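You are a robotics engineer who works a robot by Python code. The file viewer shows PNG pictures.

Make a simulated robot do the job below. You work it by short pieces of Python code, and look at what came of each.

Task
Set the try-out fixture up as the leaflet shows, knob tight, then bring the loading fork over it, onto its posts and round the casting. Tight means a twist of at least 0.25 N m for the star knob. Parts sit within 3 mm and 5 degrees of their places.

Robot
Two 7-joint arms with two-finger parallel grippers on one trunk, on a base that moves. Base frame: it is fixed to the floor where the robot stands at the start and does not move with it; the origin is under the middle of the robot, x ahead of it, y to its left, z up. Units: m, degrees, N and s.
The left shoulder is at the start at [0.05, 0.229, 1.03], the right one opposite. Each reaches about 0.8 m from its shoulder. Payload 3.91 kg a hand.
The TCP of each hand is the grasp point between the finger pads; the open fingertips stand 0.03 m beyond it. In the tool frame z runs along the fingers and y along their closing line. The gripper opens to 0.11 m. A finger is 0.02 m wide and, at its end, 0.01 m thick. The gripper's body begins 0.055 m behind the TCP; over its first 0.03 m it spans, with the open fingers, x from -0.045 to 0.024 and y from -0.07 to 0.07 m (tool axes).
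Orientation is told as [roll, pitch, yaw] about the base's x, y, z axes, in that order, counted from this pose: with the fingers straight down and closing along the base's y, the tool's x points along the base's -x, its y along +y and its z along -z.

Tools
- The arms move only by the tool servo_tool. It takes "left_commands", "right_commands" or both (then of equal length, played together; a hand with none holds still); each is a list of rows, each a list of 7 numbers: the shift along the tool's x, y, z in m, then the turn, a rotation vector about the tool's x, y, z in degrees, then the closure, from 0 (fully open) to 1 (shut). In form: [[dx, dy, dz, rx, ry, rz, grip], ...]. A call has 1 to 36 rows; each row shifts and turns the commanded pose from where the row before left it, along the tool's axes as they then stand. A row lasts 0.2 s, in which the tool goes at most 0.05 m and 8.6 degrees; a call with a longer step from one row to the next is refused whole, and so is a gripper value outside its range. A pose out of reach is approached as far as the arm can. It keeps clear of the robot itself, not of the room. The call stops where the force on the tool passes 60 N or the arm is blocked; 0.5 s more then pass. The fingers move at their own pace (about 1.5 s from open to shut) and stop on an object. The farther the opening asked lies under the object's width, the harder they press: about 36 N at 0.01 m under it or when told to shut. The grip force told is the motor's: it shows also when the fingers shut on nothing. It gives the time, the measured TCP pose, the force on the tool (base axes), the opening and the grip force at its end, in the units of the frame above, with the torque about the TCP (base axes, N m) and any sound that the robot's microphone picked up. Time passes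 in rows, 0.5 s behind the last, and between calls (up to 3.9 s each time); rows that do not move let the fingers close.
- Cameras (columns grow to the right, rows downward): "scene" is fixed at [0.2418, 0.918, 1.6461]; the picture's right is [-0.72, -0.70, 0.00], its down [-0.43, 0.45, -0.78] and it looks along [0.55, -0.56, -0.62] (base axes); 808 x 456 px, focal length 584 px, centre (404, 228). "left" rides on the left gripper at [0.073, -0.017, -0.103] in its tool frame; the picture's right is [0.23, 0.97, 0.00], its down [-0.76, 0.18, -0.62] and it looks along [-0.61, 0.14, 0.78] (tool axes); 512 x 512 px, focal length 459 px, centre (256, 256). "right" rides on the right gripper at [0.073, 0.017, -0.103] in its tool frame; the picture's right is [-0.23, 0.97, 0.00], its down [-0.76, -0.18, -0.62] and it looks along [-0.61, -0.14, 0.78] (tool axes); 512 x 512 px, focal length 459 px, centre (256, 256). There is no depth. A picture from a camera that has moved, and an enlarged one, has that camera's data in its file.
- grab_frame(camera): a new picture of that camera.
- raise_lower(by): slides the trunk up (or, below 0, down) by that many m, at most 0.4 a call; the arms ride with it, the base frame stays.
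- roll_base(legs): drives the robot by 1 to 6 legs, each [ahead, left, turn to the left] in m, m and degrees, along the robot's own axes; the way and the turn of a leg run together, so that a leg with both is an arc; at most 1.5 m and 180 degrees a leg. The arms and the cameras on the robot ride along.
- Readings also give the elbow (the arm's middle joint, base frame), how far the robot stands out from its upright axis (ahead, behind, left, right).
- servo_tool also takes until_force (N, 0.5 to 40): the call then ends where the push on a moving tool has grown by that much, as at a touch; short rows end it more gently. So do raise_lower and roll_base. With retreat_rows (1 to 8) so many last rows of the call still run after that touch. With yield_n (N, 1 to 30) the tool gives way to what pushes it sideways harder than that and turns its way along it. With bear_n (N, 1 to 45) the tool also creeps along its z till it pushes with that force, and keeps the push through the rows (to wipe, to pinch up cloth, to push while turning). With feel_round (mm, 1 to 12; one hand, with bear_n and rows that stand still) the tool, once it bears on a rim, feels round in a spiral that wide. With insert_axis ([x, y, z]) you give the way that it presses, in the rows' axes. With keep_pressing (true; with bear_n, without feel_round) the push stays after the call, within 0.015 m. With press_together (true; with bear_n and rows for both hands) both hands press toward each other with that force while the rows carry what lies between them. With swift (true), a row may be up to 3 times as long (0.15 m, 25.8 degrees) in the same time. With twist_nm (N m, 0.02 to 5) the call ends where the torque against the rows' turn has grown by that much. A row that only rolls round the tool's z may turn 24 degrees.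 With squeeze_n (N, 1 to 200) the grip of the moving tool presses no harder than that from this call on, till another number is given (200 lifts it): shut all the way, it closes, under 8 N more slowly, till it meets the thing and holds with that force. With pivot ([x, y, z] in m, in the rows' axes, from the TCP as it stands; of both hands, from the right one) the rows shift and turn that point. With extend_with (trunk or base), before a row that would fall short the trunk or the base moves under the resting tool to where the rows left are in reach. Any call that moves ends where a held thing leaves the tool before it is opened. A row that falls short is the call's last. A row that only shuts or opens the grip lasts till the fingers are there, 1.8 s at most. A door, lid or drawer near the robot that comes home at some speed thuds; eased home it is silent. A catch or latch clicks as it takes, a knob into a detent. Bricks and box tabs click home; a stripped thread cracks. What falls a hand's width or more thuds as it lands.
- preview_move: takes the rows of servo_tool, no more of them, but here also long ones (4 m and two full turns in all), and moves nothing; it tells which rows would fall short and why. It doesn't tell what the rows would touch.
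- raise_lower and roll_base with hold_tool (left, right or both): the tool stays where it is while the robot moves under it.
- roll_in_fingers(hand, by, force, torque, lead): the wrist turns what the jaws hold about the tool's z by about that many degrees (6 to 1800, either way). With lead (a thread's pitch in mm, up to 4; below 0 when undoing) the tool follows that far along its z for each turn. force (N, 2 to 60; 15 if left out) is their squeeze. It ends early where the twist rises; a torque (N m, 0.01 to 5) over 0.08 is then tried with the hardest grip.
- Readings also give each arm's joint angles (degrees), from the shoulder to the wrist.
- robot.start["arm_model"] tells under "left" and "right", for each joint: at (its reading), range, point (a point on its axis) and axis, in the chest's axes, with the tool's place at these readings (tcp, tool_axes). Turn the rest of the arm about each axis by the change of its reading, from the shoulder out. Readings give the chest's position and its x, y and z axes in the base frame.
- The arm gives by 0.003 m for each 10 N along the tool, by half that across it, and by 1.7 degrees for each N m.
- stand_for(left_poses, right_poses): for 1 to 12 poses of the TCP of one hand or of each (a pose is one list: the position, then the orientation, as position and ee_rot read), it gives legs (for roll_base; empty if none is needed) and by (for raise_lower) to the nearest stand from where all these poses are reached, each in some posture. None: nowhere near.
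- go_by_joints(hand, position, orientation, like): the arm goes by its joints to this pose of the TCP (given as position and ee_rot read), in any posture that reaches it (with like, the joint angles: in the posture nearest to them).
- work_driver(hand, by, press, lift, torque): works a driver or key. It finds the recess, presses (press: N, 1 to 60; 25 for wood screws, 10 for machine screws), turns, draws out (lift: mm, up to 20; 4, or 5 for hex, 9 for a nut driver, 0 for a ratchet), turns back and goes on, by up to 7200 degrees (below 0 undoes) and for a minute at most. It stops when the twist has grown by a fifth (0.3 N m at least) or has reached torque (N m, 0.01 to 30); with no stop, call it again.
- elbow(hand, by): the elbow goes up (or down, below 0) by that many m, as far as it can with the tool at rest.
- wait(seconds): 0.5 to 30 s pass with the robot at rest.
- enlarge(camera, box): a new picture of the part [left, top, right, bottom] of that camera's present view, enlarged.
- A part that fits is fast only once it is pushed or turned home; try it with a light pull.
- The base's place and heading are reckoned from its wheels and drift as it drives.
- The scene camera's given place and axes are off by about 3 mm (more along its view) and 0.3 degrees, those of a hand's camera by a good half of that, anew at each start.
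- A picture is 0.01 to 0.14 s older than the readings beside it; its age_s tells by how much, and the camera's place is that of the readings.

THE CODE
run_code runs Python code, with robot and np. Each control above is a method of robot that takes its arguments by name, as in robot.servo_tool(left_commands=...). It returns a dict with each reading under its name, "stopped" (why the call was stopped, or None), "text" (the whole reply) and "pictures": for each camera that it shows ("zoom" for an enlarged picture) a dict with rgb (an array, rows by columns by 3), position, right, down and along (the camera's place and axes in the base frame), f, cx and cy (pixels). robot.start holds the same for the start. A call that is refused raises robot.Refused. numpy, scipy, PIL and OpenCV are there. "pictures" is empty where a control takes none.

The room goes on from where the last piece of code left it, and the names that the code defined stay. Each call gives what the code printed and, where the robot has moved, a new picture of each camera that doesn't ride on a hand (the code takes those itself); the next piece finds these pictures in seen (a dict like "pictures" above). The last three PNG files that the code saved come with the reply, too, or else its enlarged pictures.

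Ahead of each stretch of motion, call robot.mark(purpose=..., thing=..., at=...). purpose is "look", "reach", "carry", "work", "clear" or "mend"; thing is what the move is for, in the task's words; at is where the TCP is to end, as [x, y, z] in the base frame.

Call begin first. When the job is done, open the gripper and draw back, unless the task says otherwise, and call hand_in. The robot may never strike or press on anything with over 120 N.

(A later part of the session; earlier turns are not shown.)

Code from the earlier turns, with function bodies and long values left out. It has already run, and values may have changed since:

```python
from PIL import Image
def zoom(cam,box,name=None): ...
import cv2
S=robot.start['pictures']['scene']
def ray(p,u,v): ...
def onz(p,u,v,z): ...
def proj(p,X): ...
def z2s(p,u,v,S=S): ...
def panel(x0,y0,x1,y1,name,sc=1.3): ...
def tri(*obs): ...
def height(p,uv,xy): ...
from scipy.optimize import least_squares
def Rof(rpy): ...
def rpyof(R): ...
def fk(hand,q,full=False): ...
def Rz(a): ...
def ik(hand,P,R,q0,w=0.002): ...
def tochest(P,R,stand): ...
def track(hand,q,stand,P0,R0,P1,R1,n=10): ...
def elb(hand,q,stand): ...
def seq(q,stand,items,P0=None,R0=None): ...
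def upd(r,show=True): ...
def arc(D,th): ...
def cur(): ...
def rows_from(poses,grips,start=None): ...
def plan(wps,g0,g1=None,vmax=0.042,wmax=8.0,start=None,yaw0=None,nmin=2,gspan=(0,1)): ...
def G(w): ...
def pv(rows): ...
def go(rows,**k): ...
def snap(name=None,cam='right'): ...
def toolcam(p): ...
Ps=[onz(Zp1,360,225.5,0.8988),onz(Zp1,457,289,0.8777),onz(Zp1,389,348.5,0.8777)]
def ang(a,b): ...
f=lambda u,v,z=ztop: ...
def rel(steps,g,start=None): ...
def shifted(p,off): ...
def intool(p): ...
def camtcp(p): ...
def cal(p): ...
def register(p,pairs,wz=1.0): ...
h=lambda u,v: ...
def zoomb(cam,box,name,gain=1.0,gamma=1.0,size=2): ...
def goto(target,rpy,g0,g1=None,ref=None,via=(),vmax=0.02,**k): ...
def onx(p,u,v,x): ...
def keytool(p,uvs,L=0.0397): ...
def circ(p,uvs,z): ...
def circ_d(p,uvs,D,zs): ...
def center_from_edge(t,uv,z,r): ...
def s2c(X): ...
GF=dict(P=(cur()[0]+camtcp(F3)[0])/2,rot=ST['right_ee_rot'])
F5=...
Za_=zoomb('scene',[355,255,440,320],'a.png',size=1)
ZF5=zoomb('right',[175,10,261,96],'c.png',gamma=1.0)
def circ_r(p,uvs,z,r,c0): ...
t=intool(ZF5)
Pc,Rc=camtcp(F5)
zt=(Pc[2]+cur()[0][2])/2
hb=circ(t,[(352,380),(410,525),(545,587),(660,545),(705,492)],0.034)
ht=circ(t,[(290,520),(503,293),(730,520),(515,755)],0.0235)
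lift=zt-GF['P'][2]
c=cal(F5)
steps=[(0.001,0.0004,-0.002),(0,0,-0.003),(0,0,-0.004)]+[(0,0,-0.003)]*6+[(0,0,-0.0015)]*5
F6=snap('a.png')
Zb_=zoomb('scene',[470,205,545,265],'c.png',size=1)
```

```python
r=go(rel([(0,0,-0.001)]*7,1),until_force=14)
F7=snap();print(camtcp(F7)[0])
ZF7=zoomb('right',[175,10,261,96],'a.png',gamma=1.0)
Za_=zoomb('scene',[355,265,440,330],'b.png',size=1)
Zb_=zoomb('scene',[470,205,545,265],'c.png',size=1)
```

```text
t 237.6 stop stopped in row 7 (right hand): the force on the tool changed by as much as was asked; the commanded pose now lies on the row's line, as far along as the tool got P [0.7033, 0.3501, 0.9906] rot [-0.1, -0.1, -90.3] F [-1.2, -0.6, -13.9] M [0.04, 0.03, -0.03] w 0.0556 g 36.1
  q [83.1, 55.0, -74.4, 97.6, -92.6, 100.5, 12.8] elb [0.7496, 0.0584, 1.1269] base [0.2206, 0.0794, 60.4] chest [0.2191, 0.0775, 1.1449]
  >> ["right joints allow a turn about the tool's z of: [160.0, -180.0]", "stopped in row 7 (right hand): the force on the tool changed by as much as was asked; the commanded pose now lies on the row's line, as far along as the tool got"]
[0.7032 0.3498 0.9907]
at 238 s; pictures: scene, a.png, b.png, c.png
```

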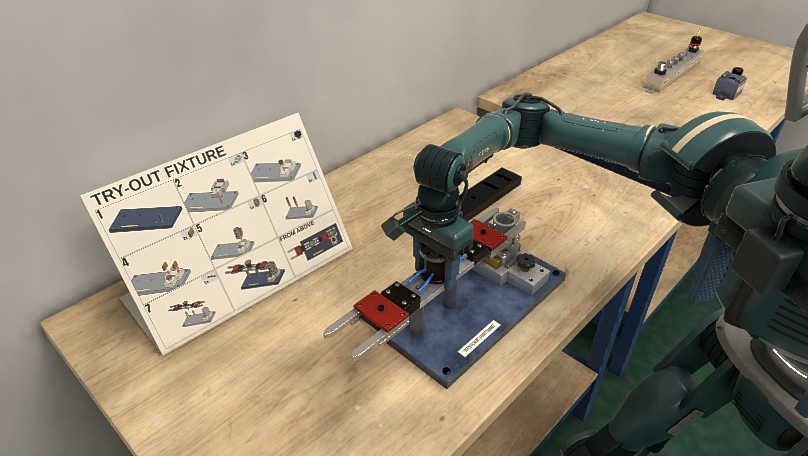

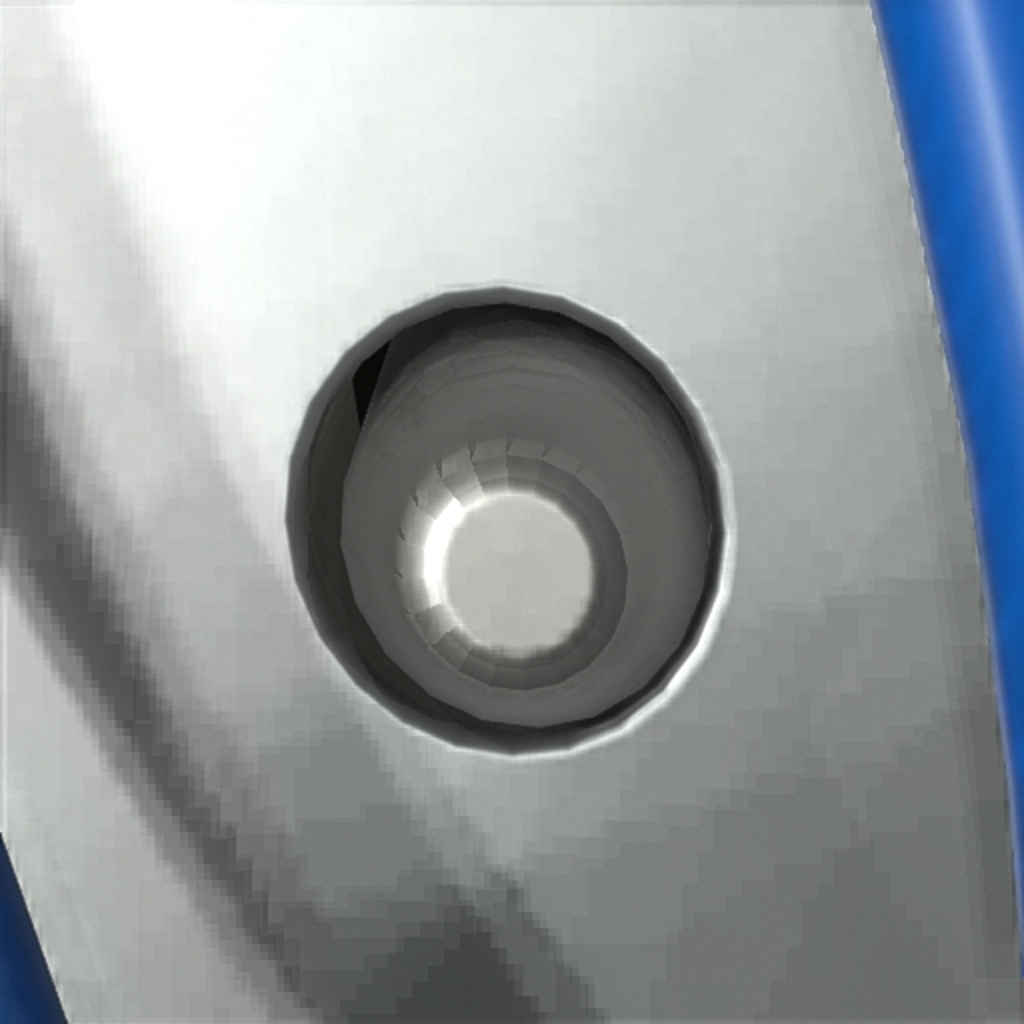

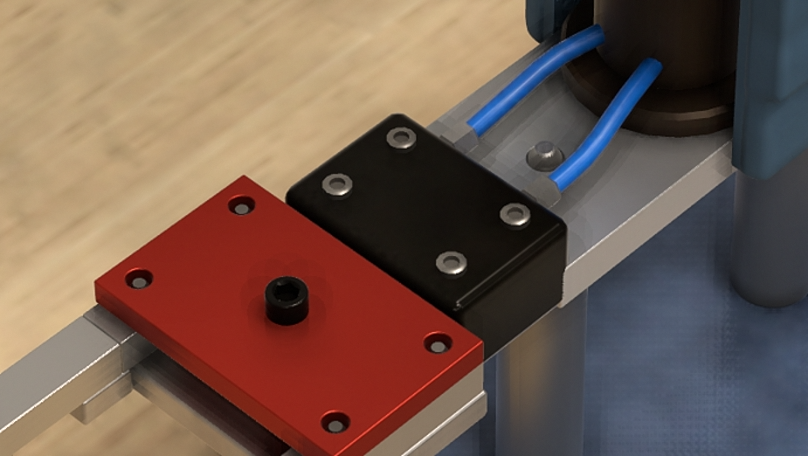

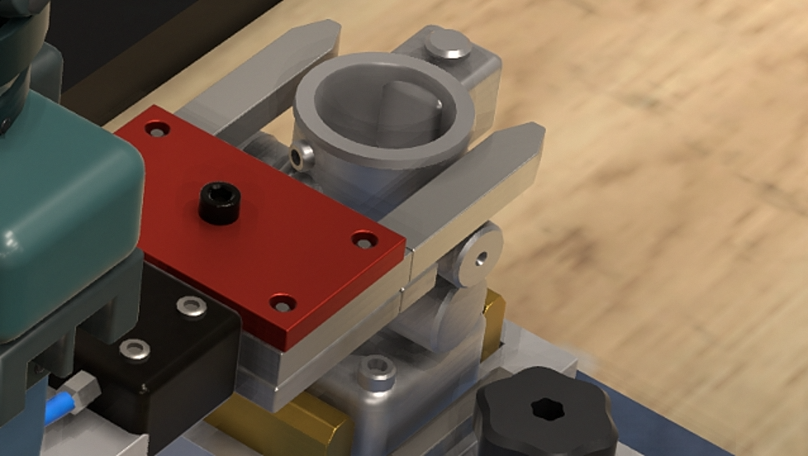

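```python
robot.mark(purpose='clear',thing='loading fork',at=[0.68,0.30,1.14])
r=go([[0,0,0,0,0,0,G(0.075)]])
P,R=cur()
rows=plan([([P[0],P[1],1.075],[0,0,-90.3]),([0.695,0.335,1.115],[0,0,-90.3]),([0.68,0.30,1.14],[0,0,-90.3])],G(0.075),0,vmax=0.035,gspan=(0.3,1))
t=pv(rows)
if 'every row' in t:
    r=go(rows)
    F8=snap('a.png')
    Ze=zoomb('scene',[315,190,575,390],'b.png',size=2)
    Zb_=zoomb('scene',[465,200,560,295],'c.png',size=2)
```

```text
t 239.3 stop None P [0.7051, 0.3505, 0.9896] rot [-0.1, -0.2, -90.3] F [0.4, 0.4, -0.8] M [-0.01, -0.02, 0.0] w 0.0748 g 0.0
  q [82.9, 55.0, -74.4, 97.4, -92.7, 100.4, 12.5] elb [0.7497, 0.0564, 1.1274] base [0.2207, 0.0794, 60.4] chest [0.2184, 0.0771, 1.1452]
  >> ["right joints allow a turn about the tool's z of: [160.0, -180.0]"]
7 every row is in reach
t 241.1 stop None P [0.6793, 0.2962, 1.1382] rot [0.1, 0.3, -90.2] F [-0.1, 0.3, 0.7] M [-0.04, 0.01, -0.03] w 0.1101 g 0.0
  q [115.6, 59.0, -89.1, 102.1, -71.8, 109.1, 17.2] elb [0.7443, 0.0219, 1.2241] base [0.2207, 0.0794, 60.4] chest [0.2184, 0.077, 1.1455]
  >> ["right joints allow a turn about the tool's z of: [160.0, -190.0]"]
at 241 s; pictures: scene, a.png, b.png, c.png
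```

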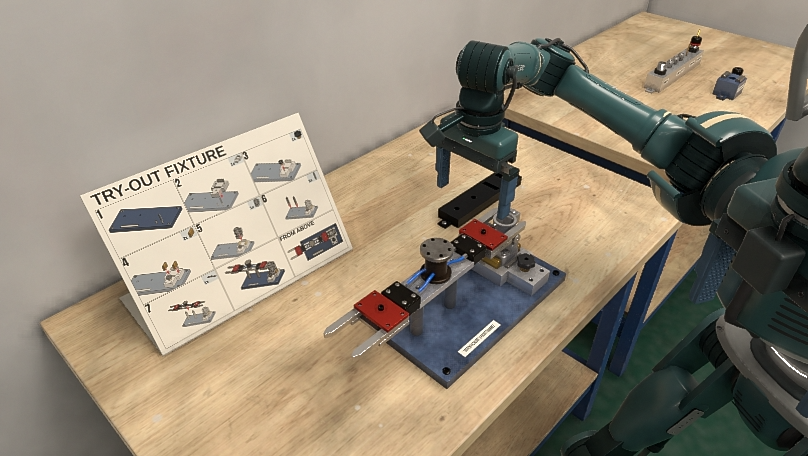

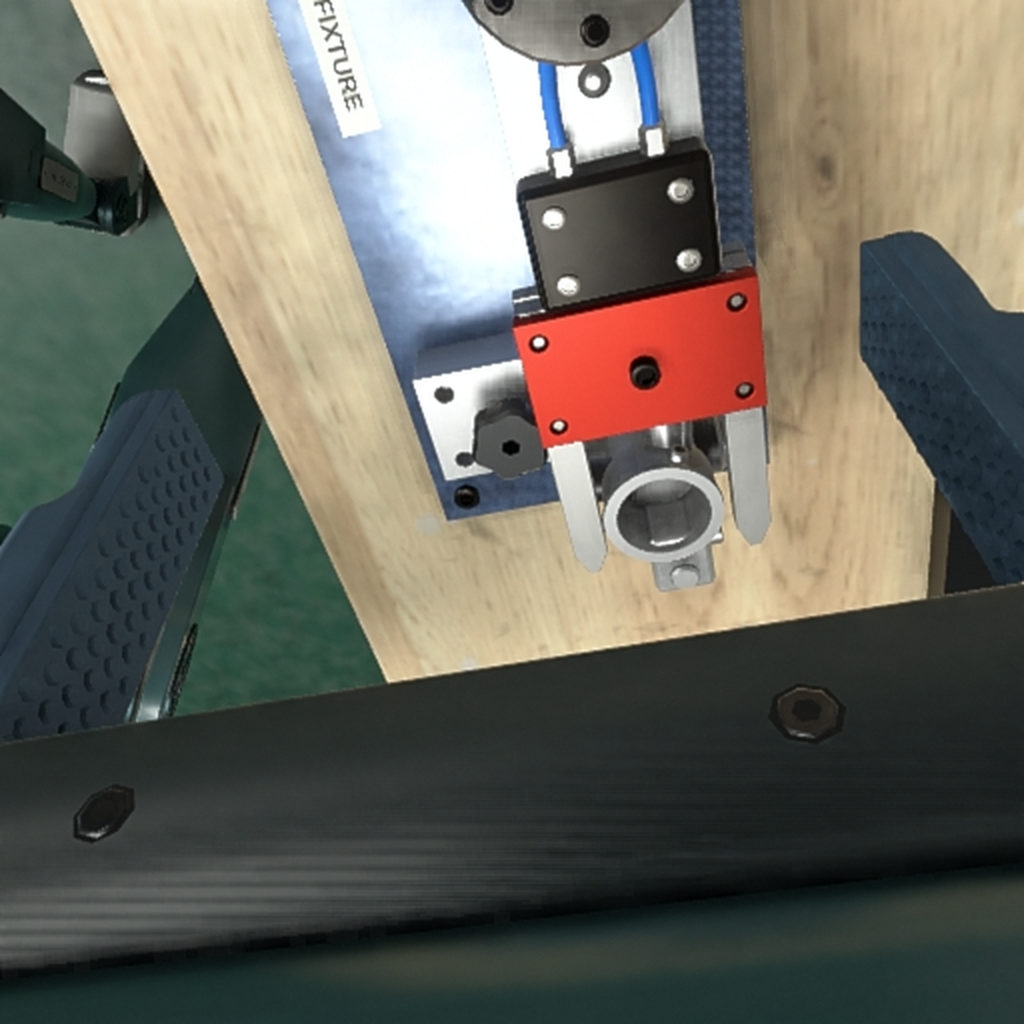

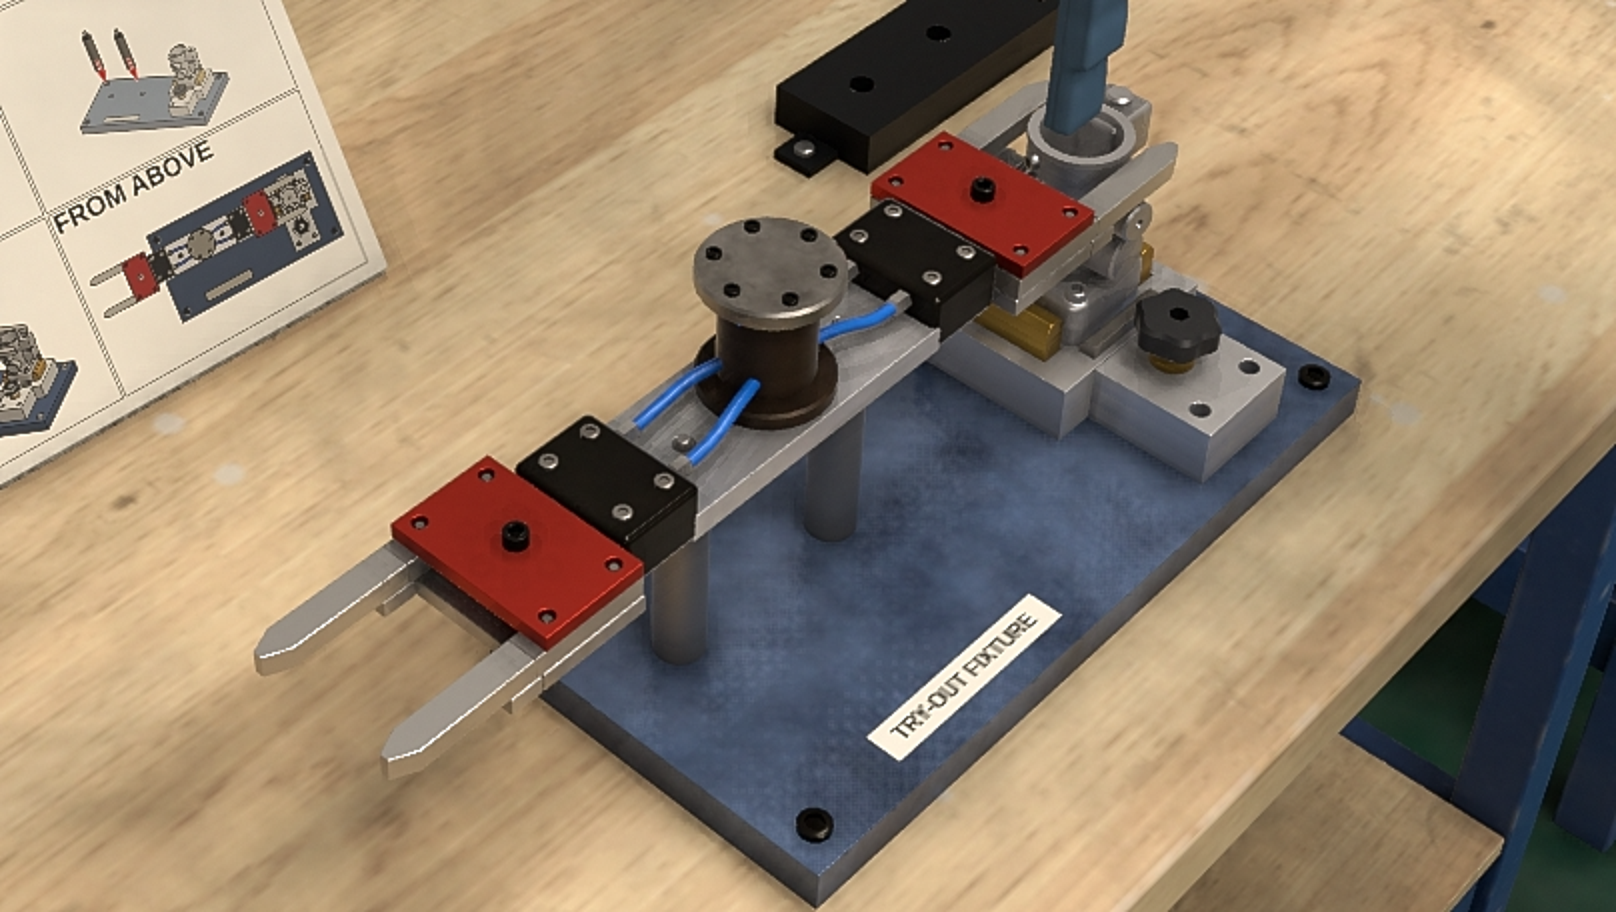

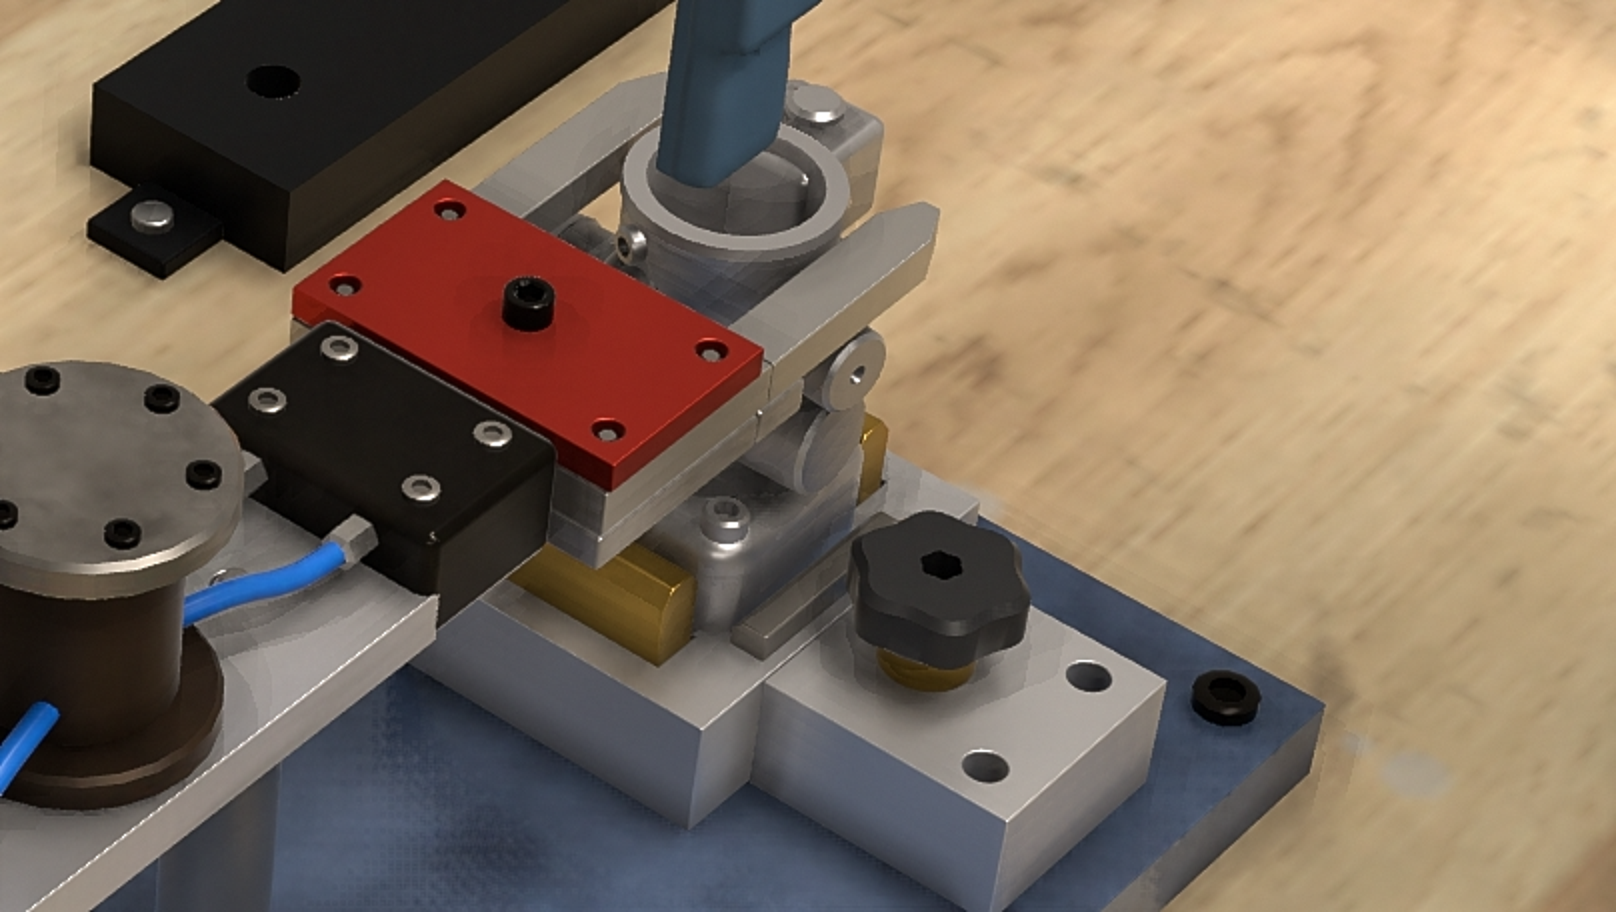

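```python
a=onz(Ze,515,530,0.986);b=onz(Zb_,529,292,0.986);print('fork centre',(a+b)/2,'target (0.711,0.357)','heading',ang(b,a),'screw span',np.linalg.norm(a-b))
print('casting rim',circ(Zb_,[(621,188),(850,192),(735,253),(655,233),(818,236)],0.8862+0.0912),'pocket (0.7112,0.1596)')
print('nest dowel holes',onz(Zb_,1089,676,0.886),onz(Zb_,985,766,0.886),'dowels',Ps[1],Ps[2])
zoomb('right',[260,10,346,96],'a.png');zoomb('right',[265,195,400,310],'b.png')
print(np.abs(robot.grab_frame(camera='scene')['pictures']['scene']['rgb'][110:360,75:320].astype(float)-S['rgb'][110:360,75:320])[:150].mean())
```

```text
fork centre [0.7113 0.3568 0.986 ] target (0.711,0.357) heading 90.50115503933252 screw span 0.2604231555690002
casting rim (array([0.7112, 0.163 ]), np.float64(0.04486288346809708)) pocket (0.7112,0.1596)
nest dowel holes [0.6275 0.1411 0.886 ] [0.6275 0.1773 0.886 ] dowels [0.6279 0.1415 0.8777] [0.6278 0.1777 0.8777]
2.9846077097505668
at 241 s; pictures: a.png, b.png
```

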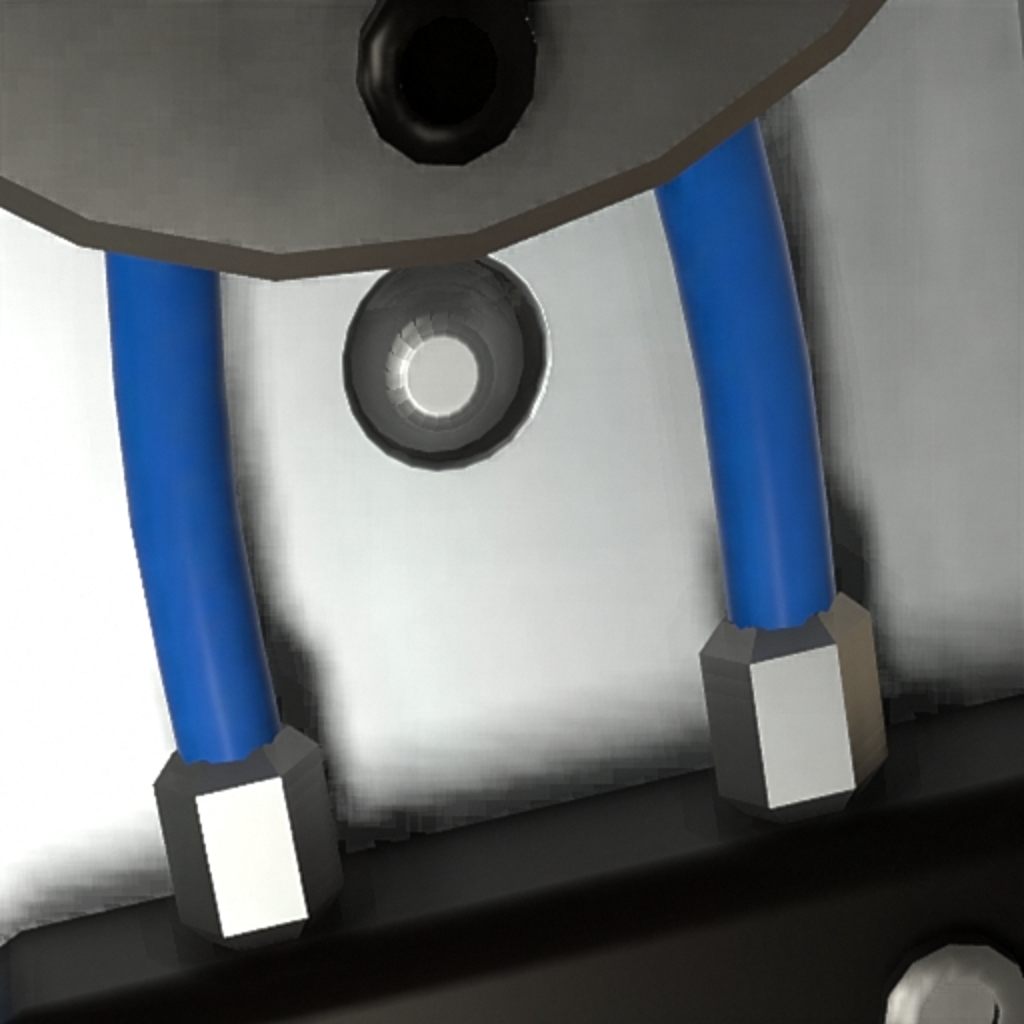

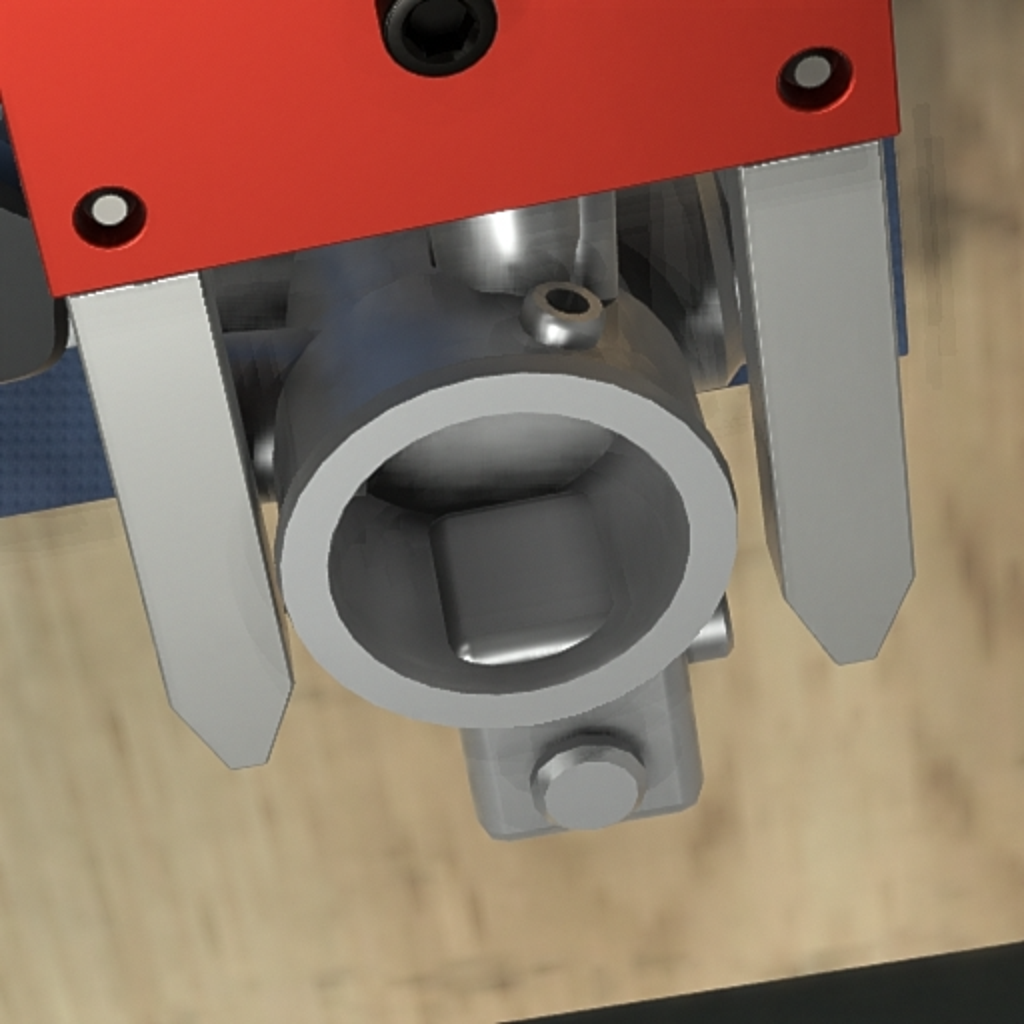

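```python
Zh=zoomb('right',[265,195,400,310],'b.png');c=cal(Zh)
rim=[(277,570),(530,371),(737,525),(505,726),(345,432),(680,418),(340,680),(680,655)]
for z in [0.975,0.976,0.977,0.978]: print(z,circ(c,rim,z))
c8=cal(F8)
d1=onz(c8,*h(444,394),0.887);d2=onz(c8,*h(464,459),0.887);print('nest holes',d1,d2,'-> pocket centre',(d1+d2)/2+Rz(-0.6)@[0.0837,0,0])
# scene: fit the rim's visible outer edge by gradient search
Zq=zoomb('scene',[490,202,530,240],'c.png',size=2,gamma=0.9)
g=cv2.GaussianBlur(Zq['rgb'].astype(float).mean(2),(0,0),2)
I=Zq['rgb'].copy()
for z,col in [(0.9762,(255,0,0))]:
    th_=np.linspace(0,2*np.pi,90)
    for rr in (0.022,0.0174):
        for u,v in proj(Zq,np.c_[0.7112+rr*np.cos(th_),0.1596+rr*np.sin(th_),np.full(90,z)]): cv2.circle(I,(int(u),int(v)),2,col,-1)
Image.fromarray(I).save('c.png')
```

```text
0.975 (array([0.7027, 0.1499]), np.float64(0.04484824033736918))
0.976 (array([0.7027, 0.1507]), np.float64(0.044680401726872106))
0.977 (array([0.7027, 0.1515]), np.float64(0.044512563116339804))
0.978 (array([0.7027, 0.1523]), np.float64(0.04434472450583197))
nest holes [0.6185 0.1702 0.887 ] [0.6178 0.1339 0.887 ] -> pocket centre [0.7018 0.1512 0.887 ]
at 241 s; pictures: b.png, c.png
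```

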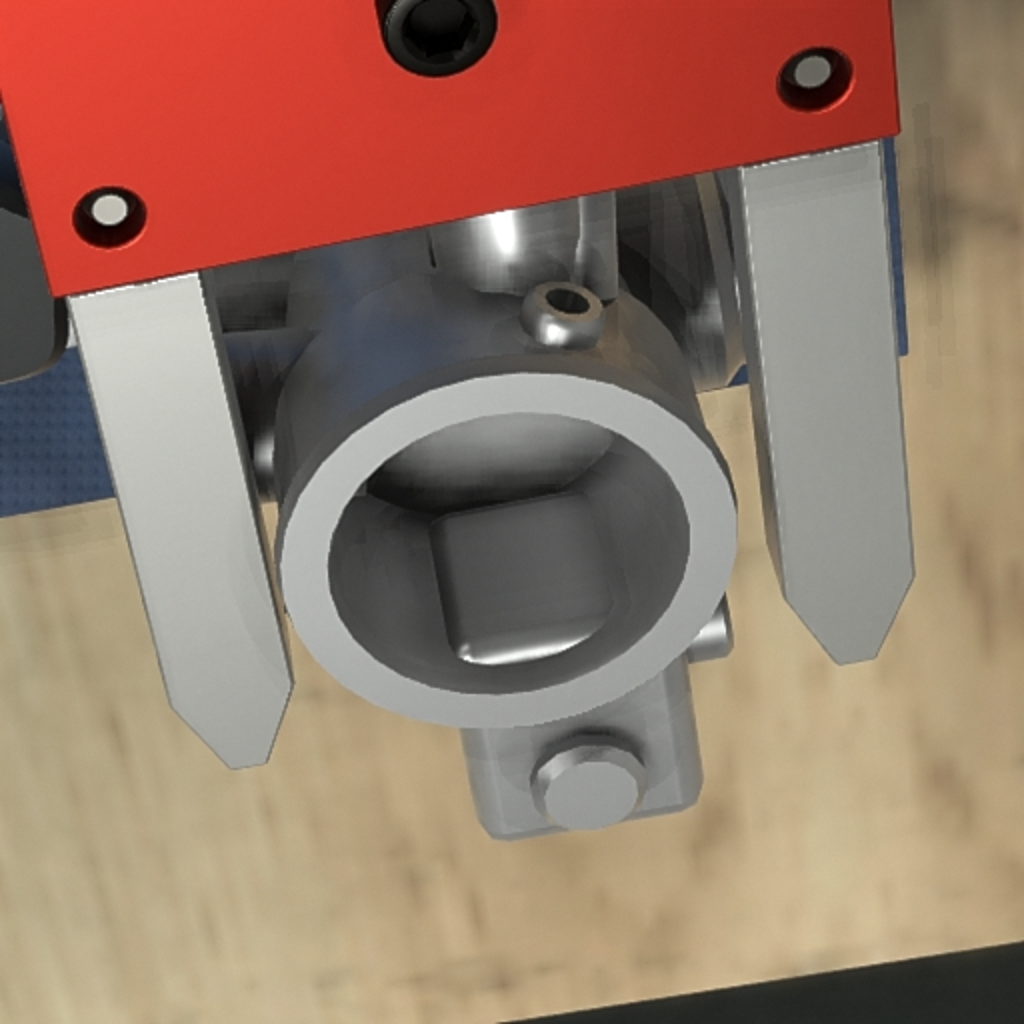

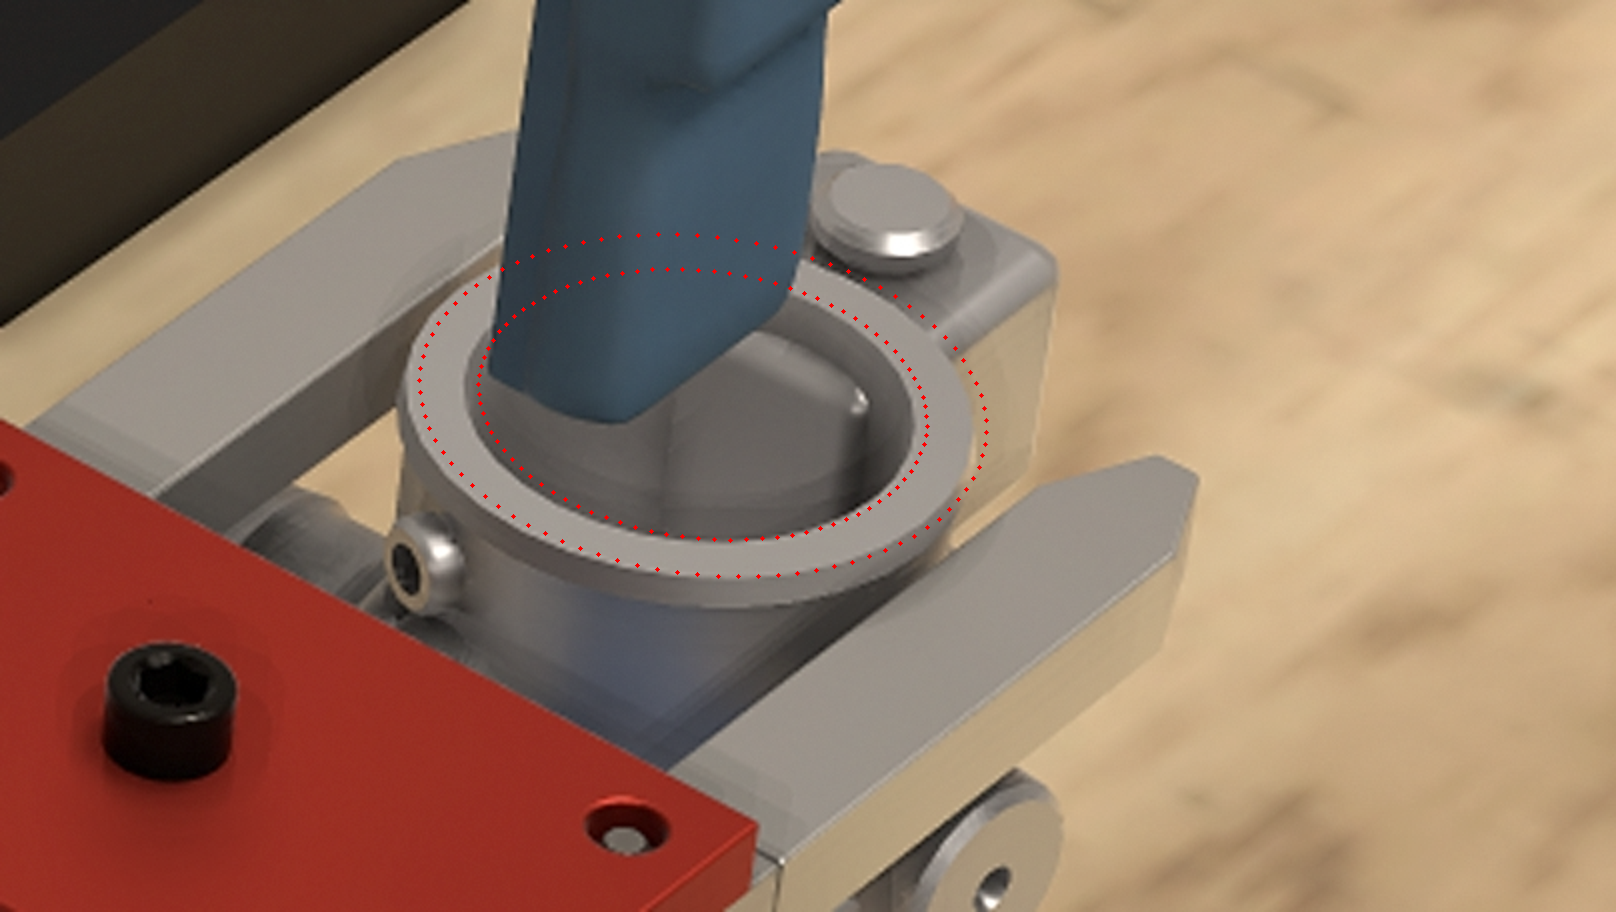

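Request:
hand_in()

```text
Handed in.
```

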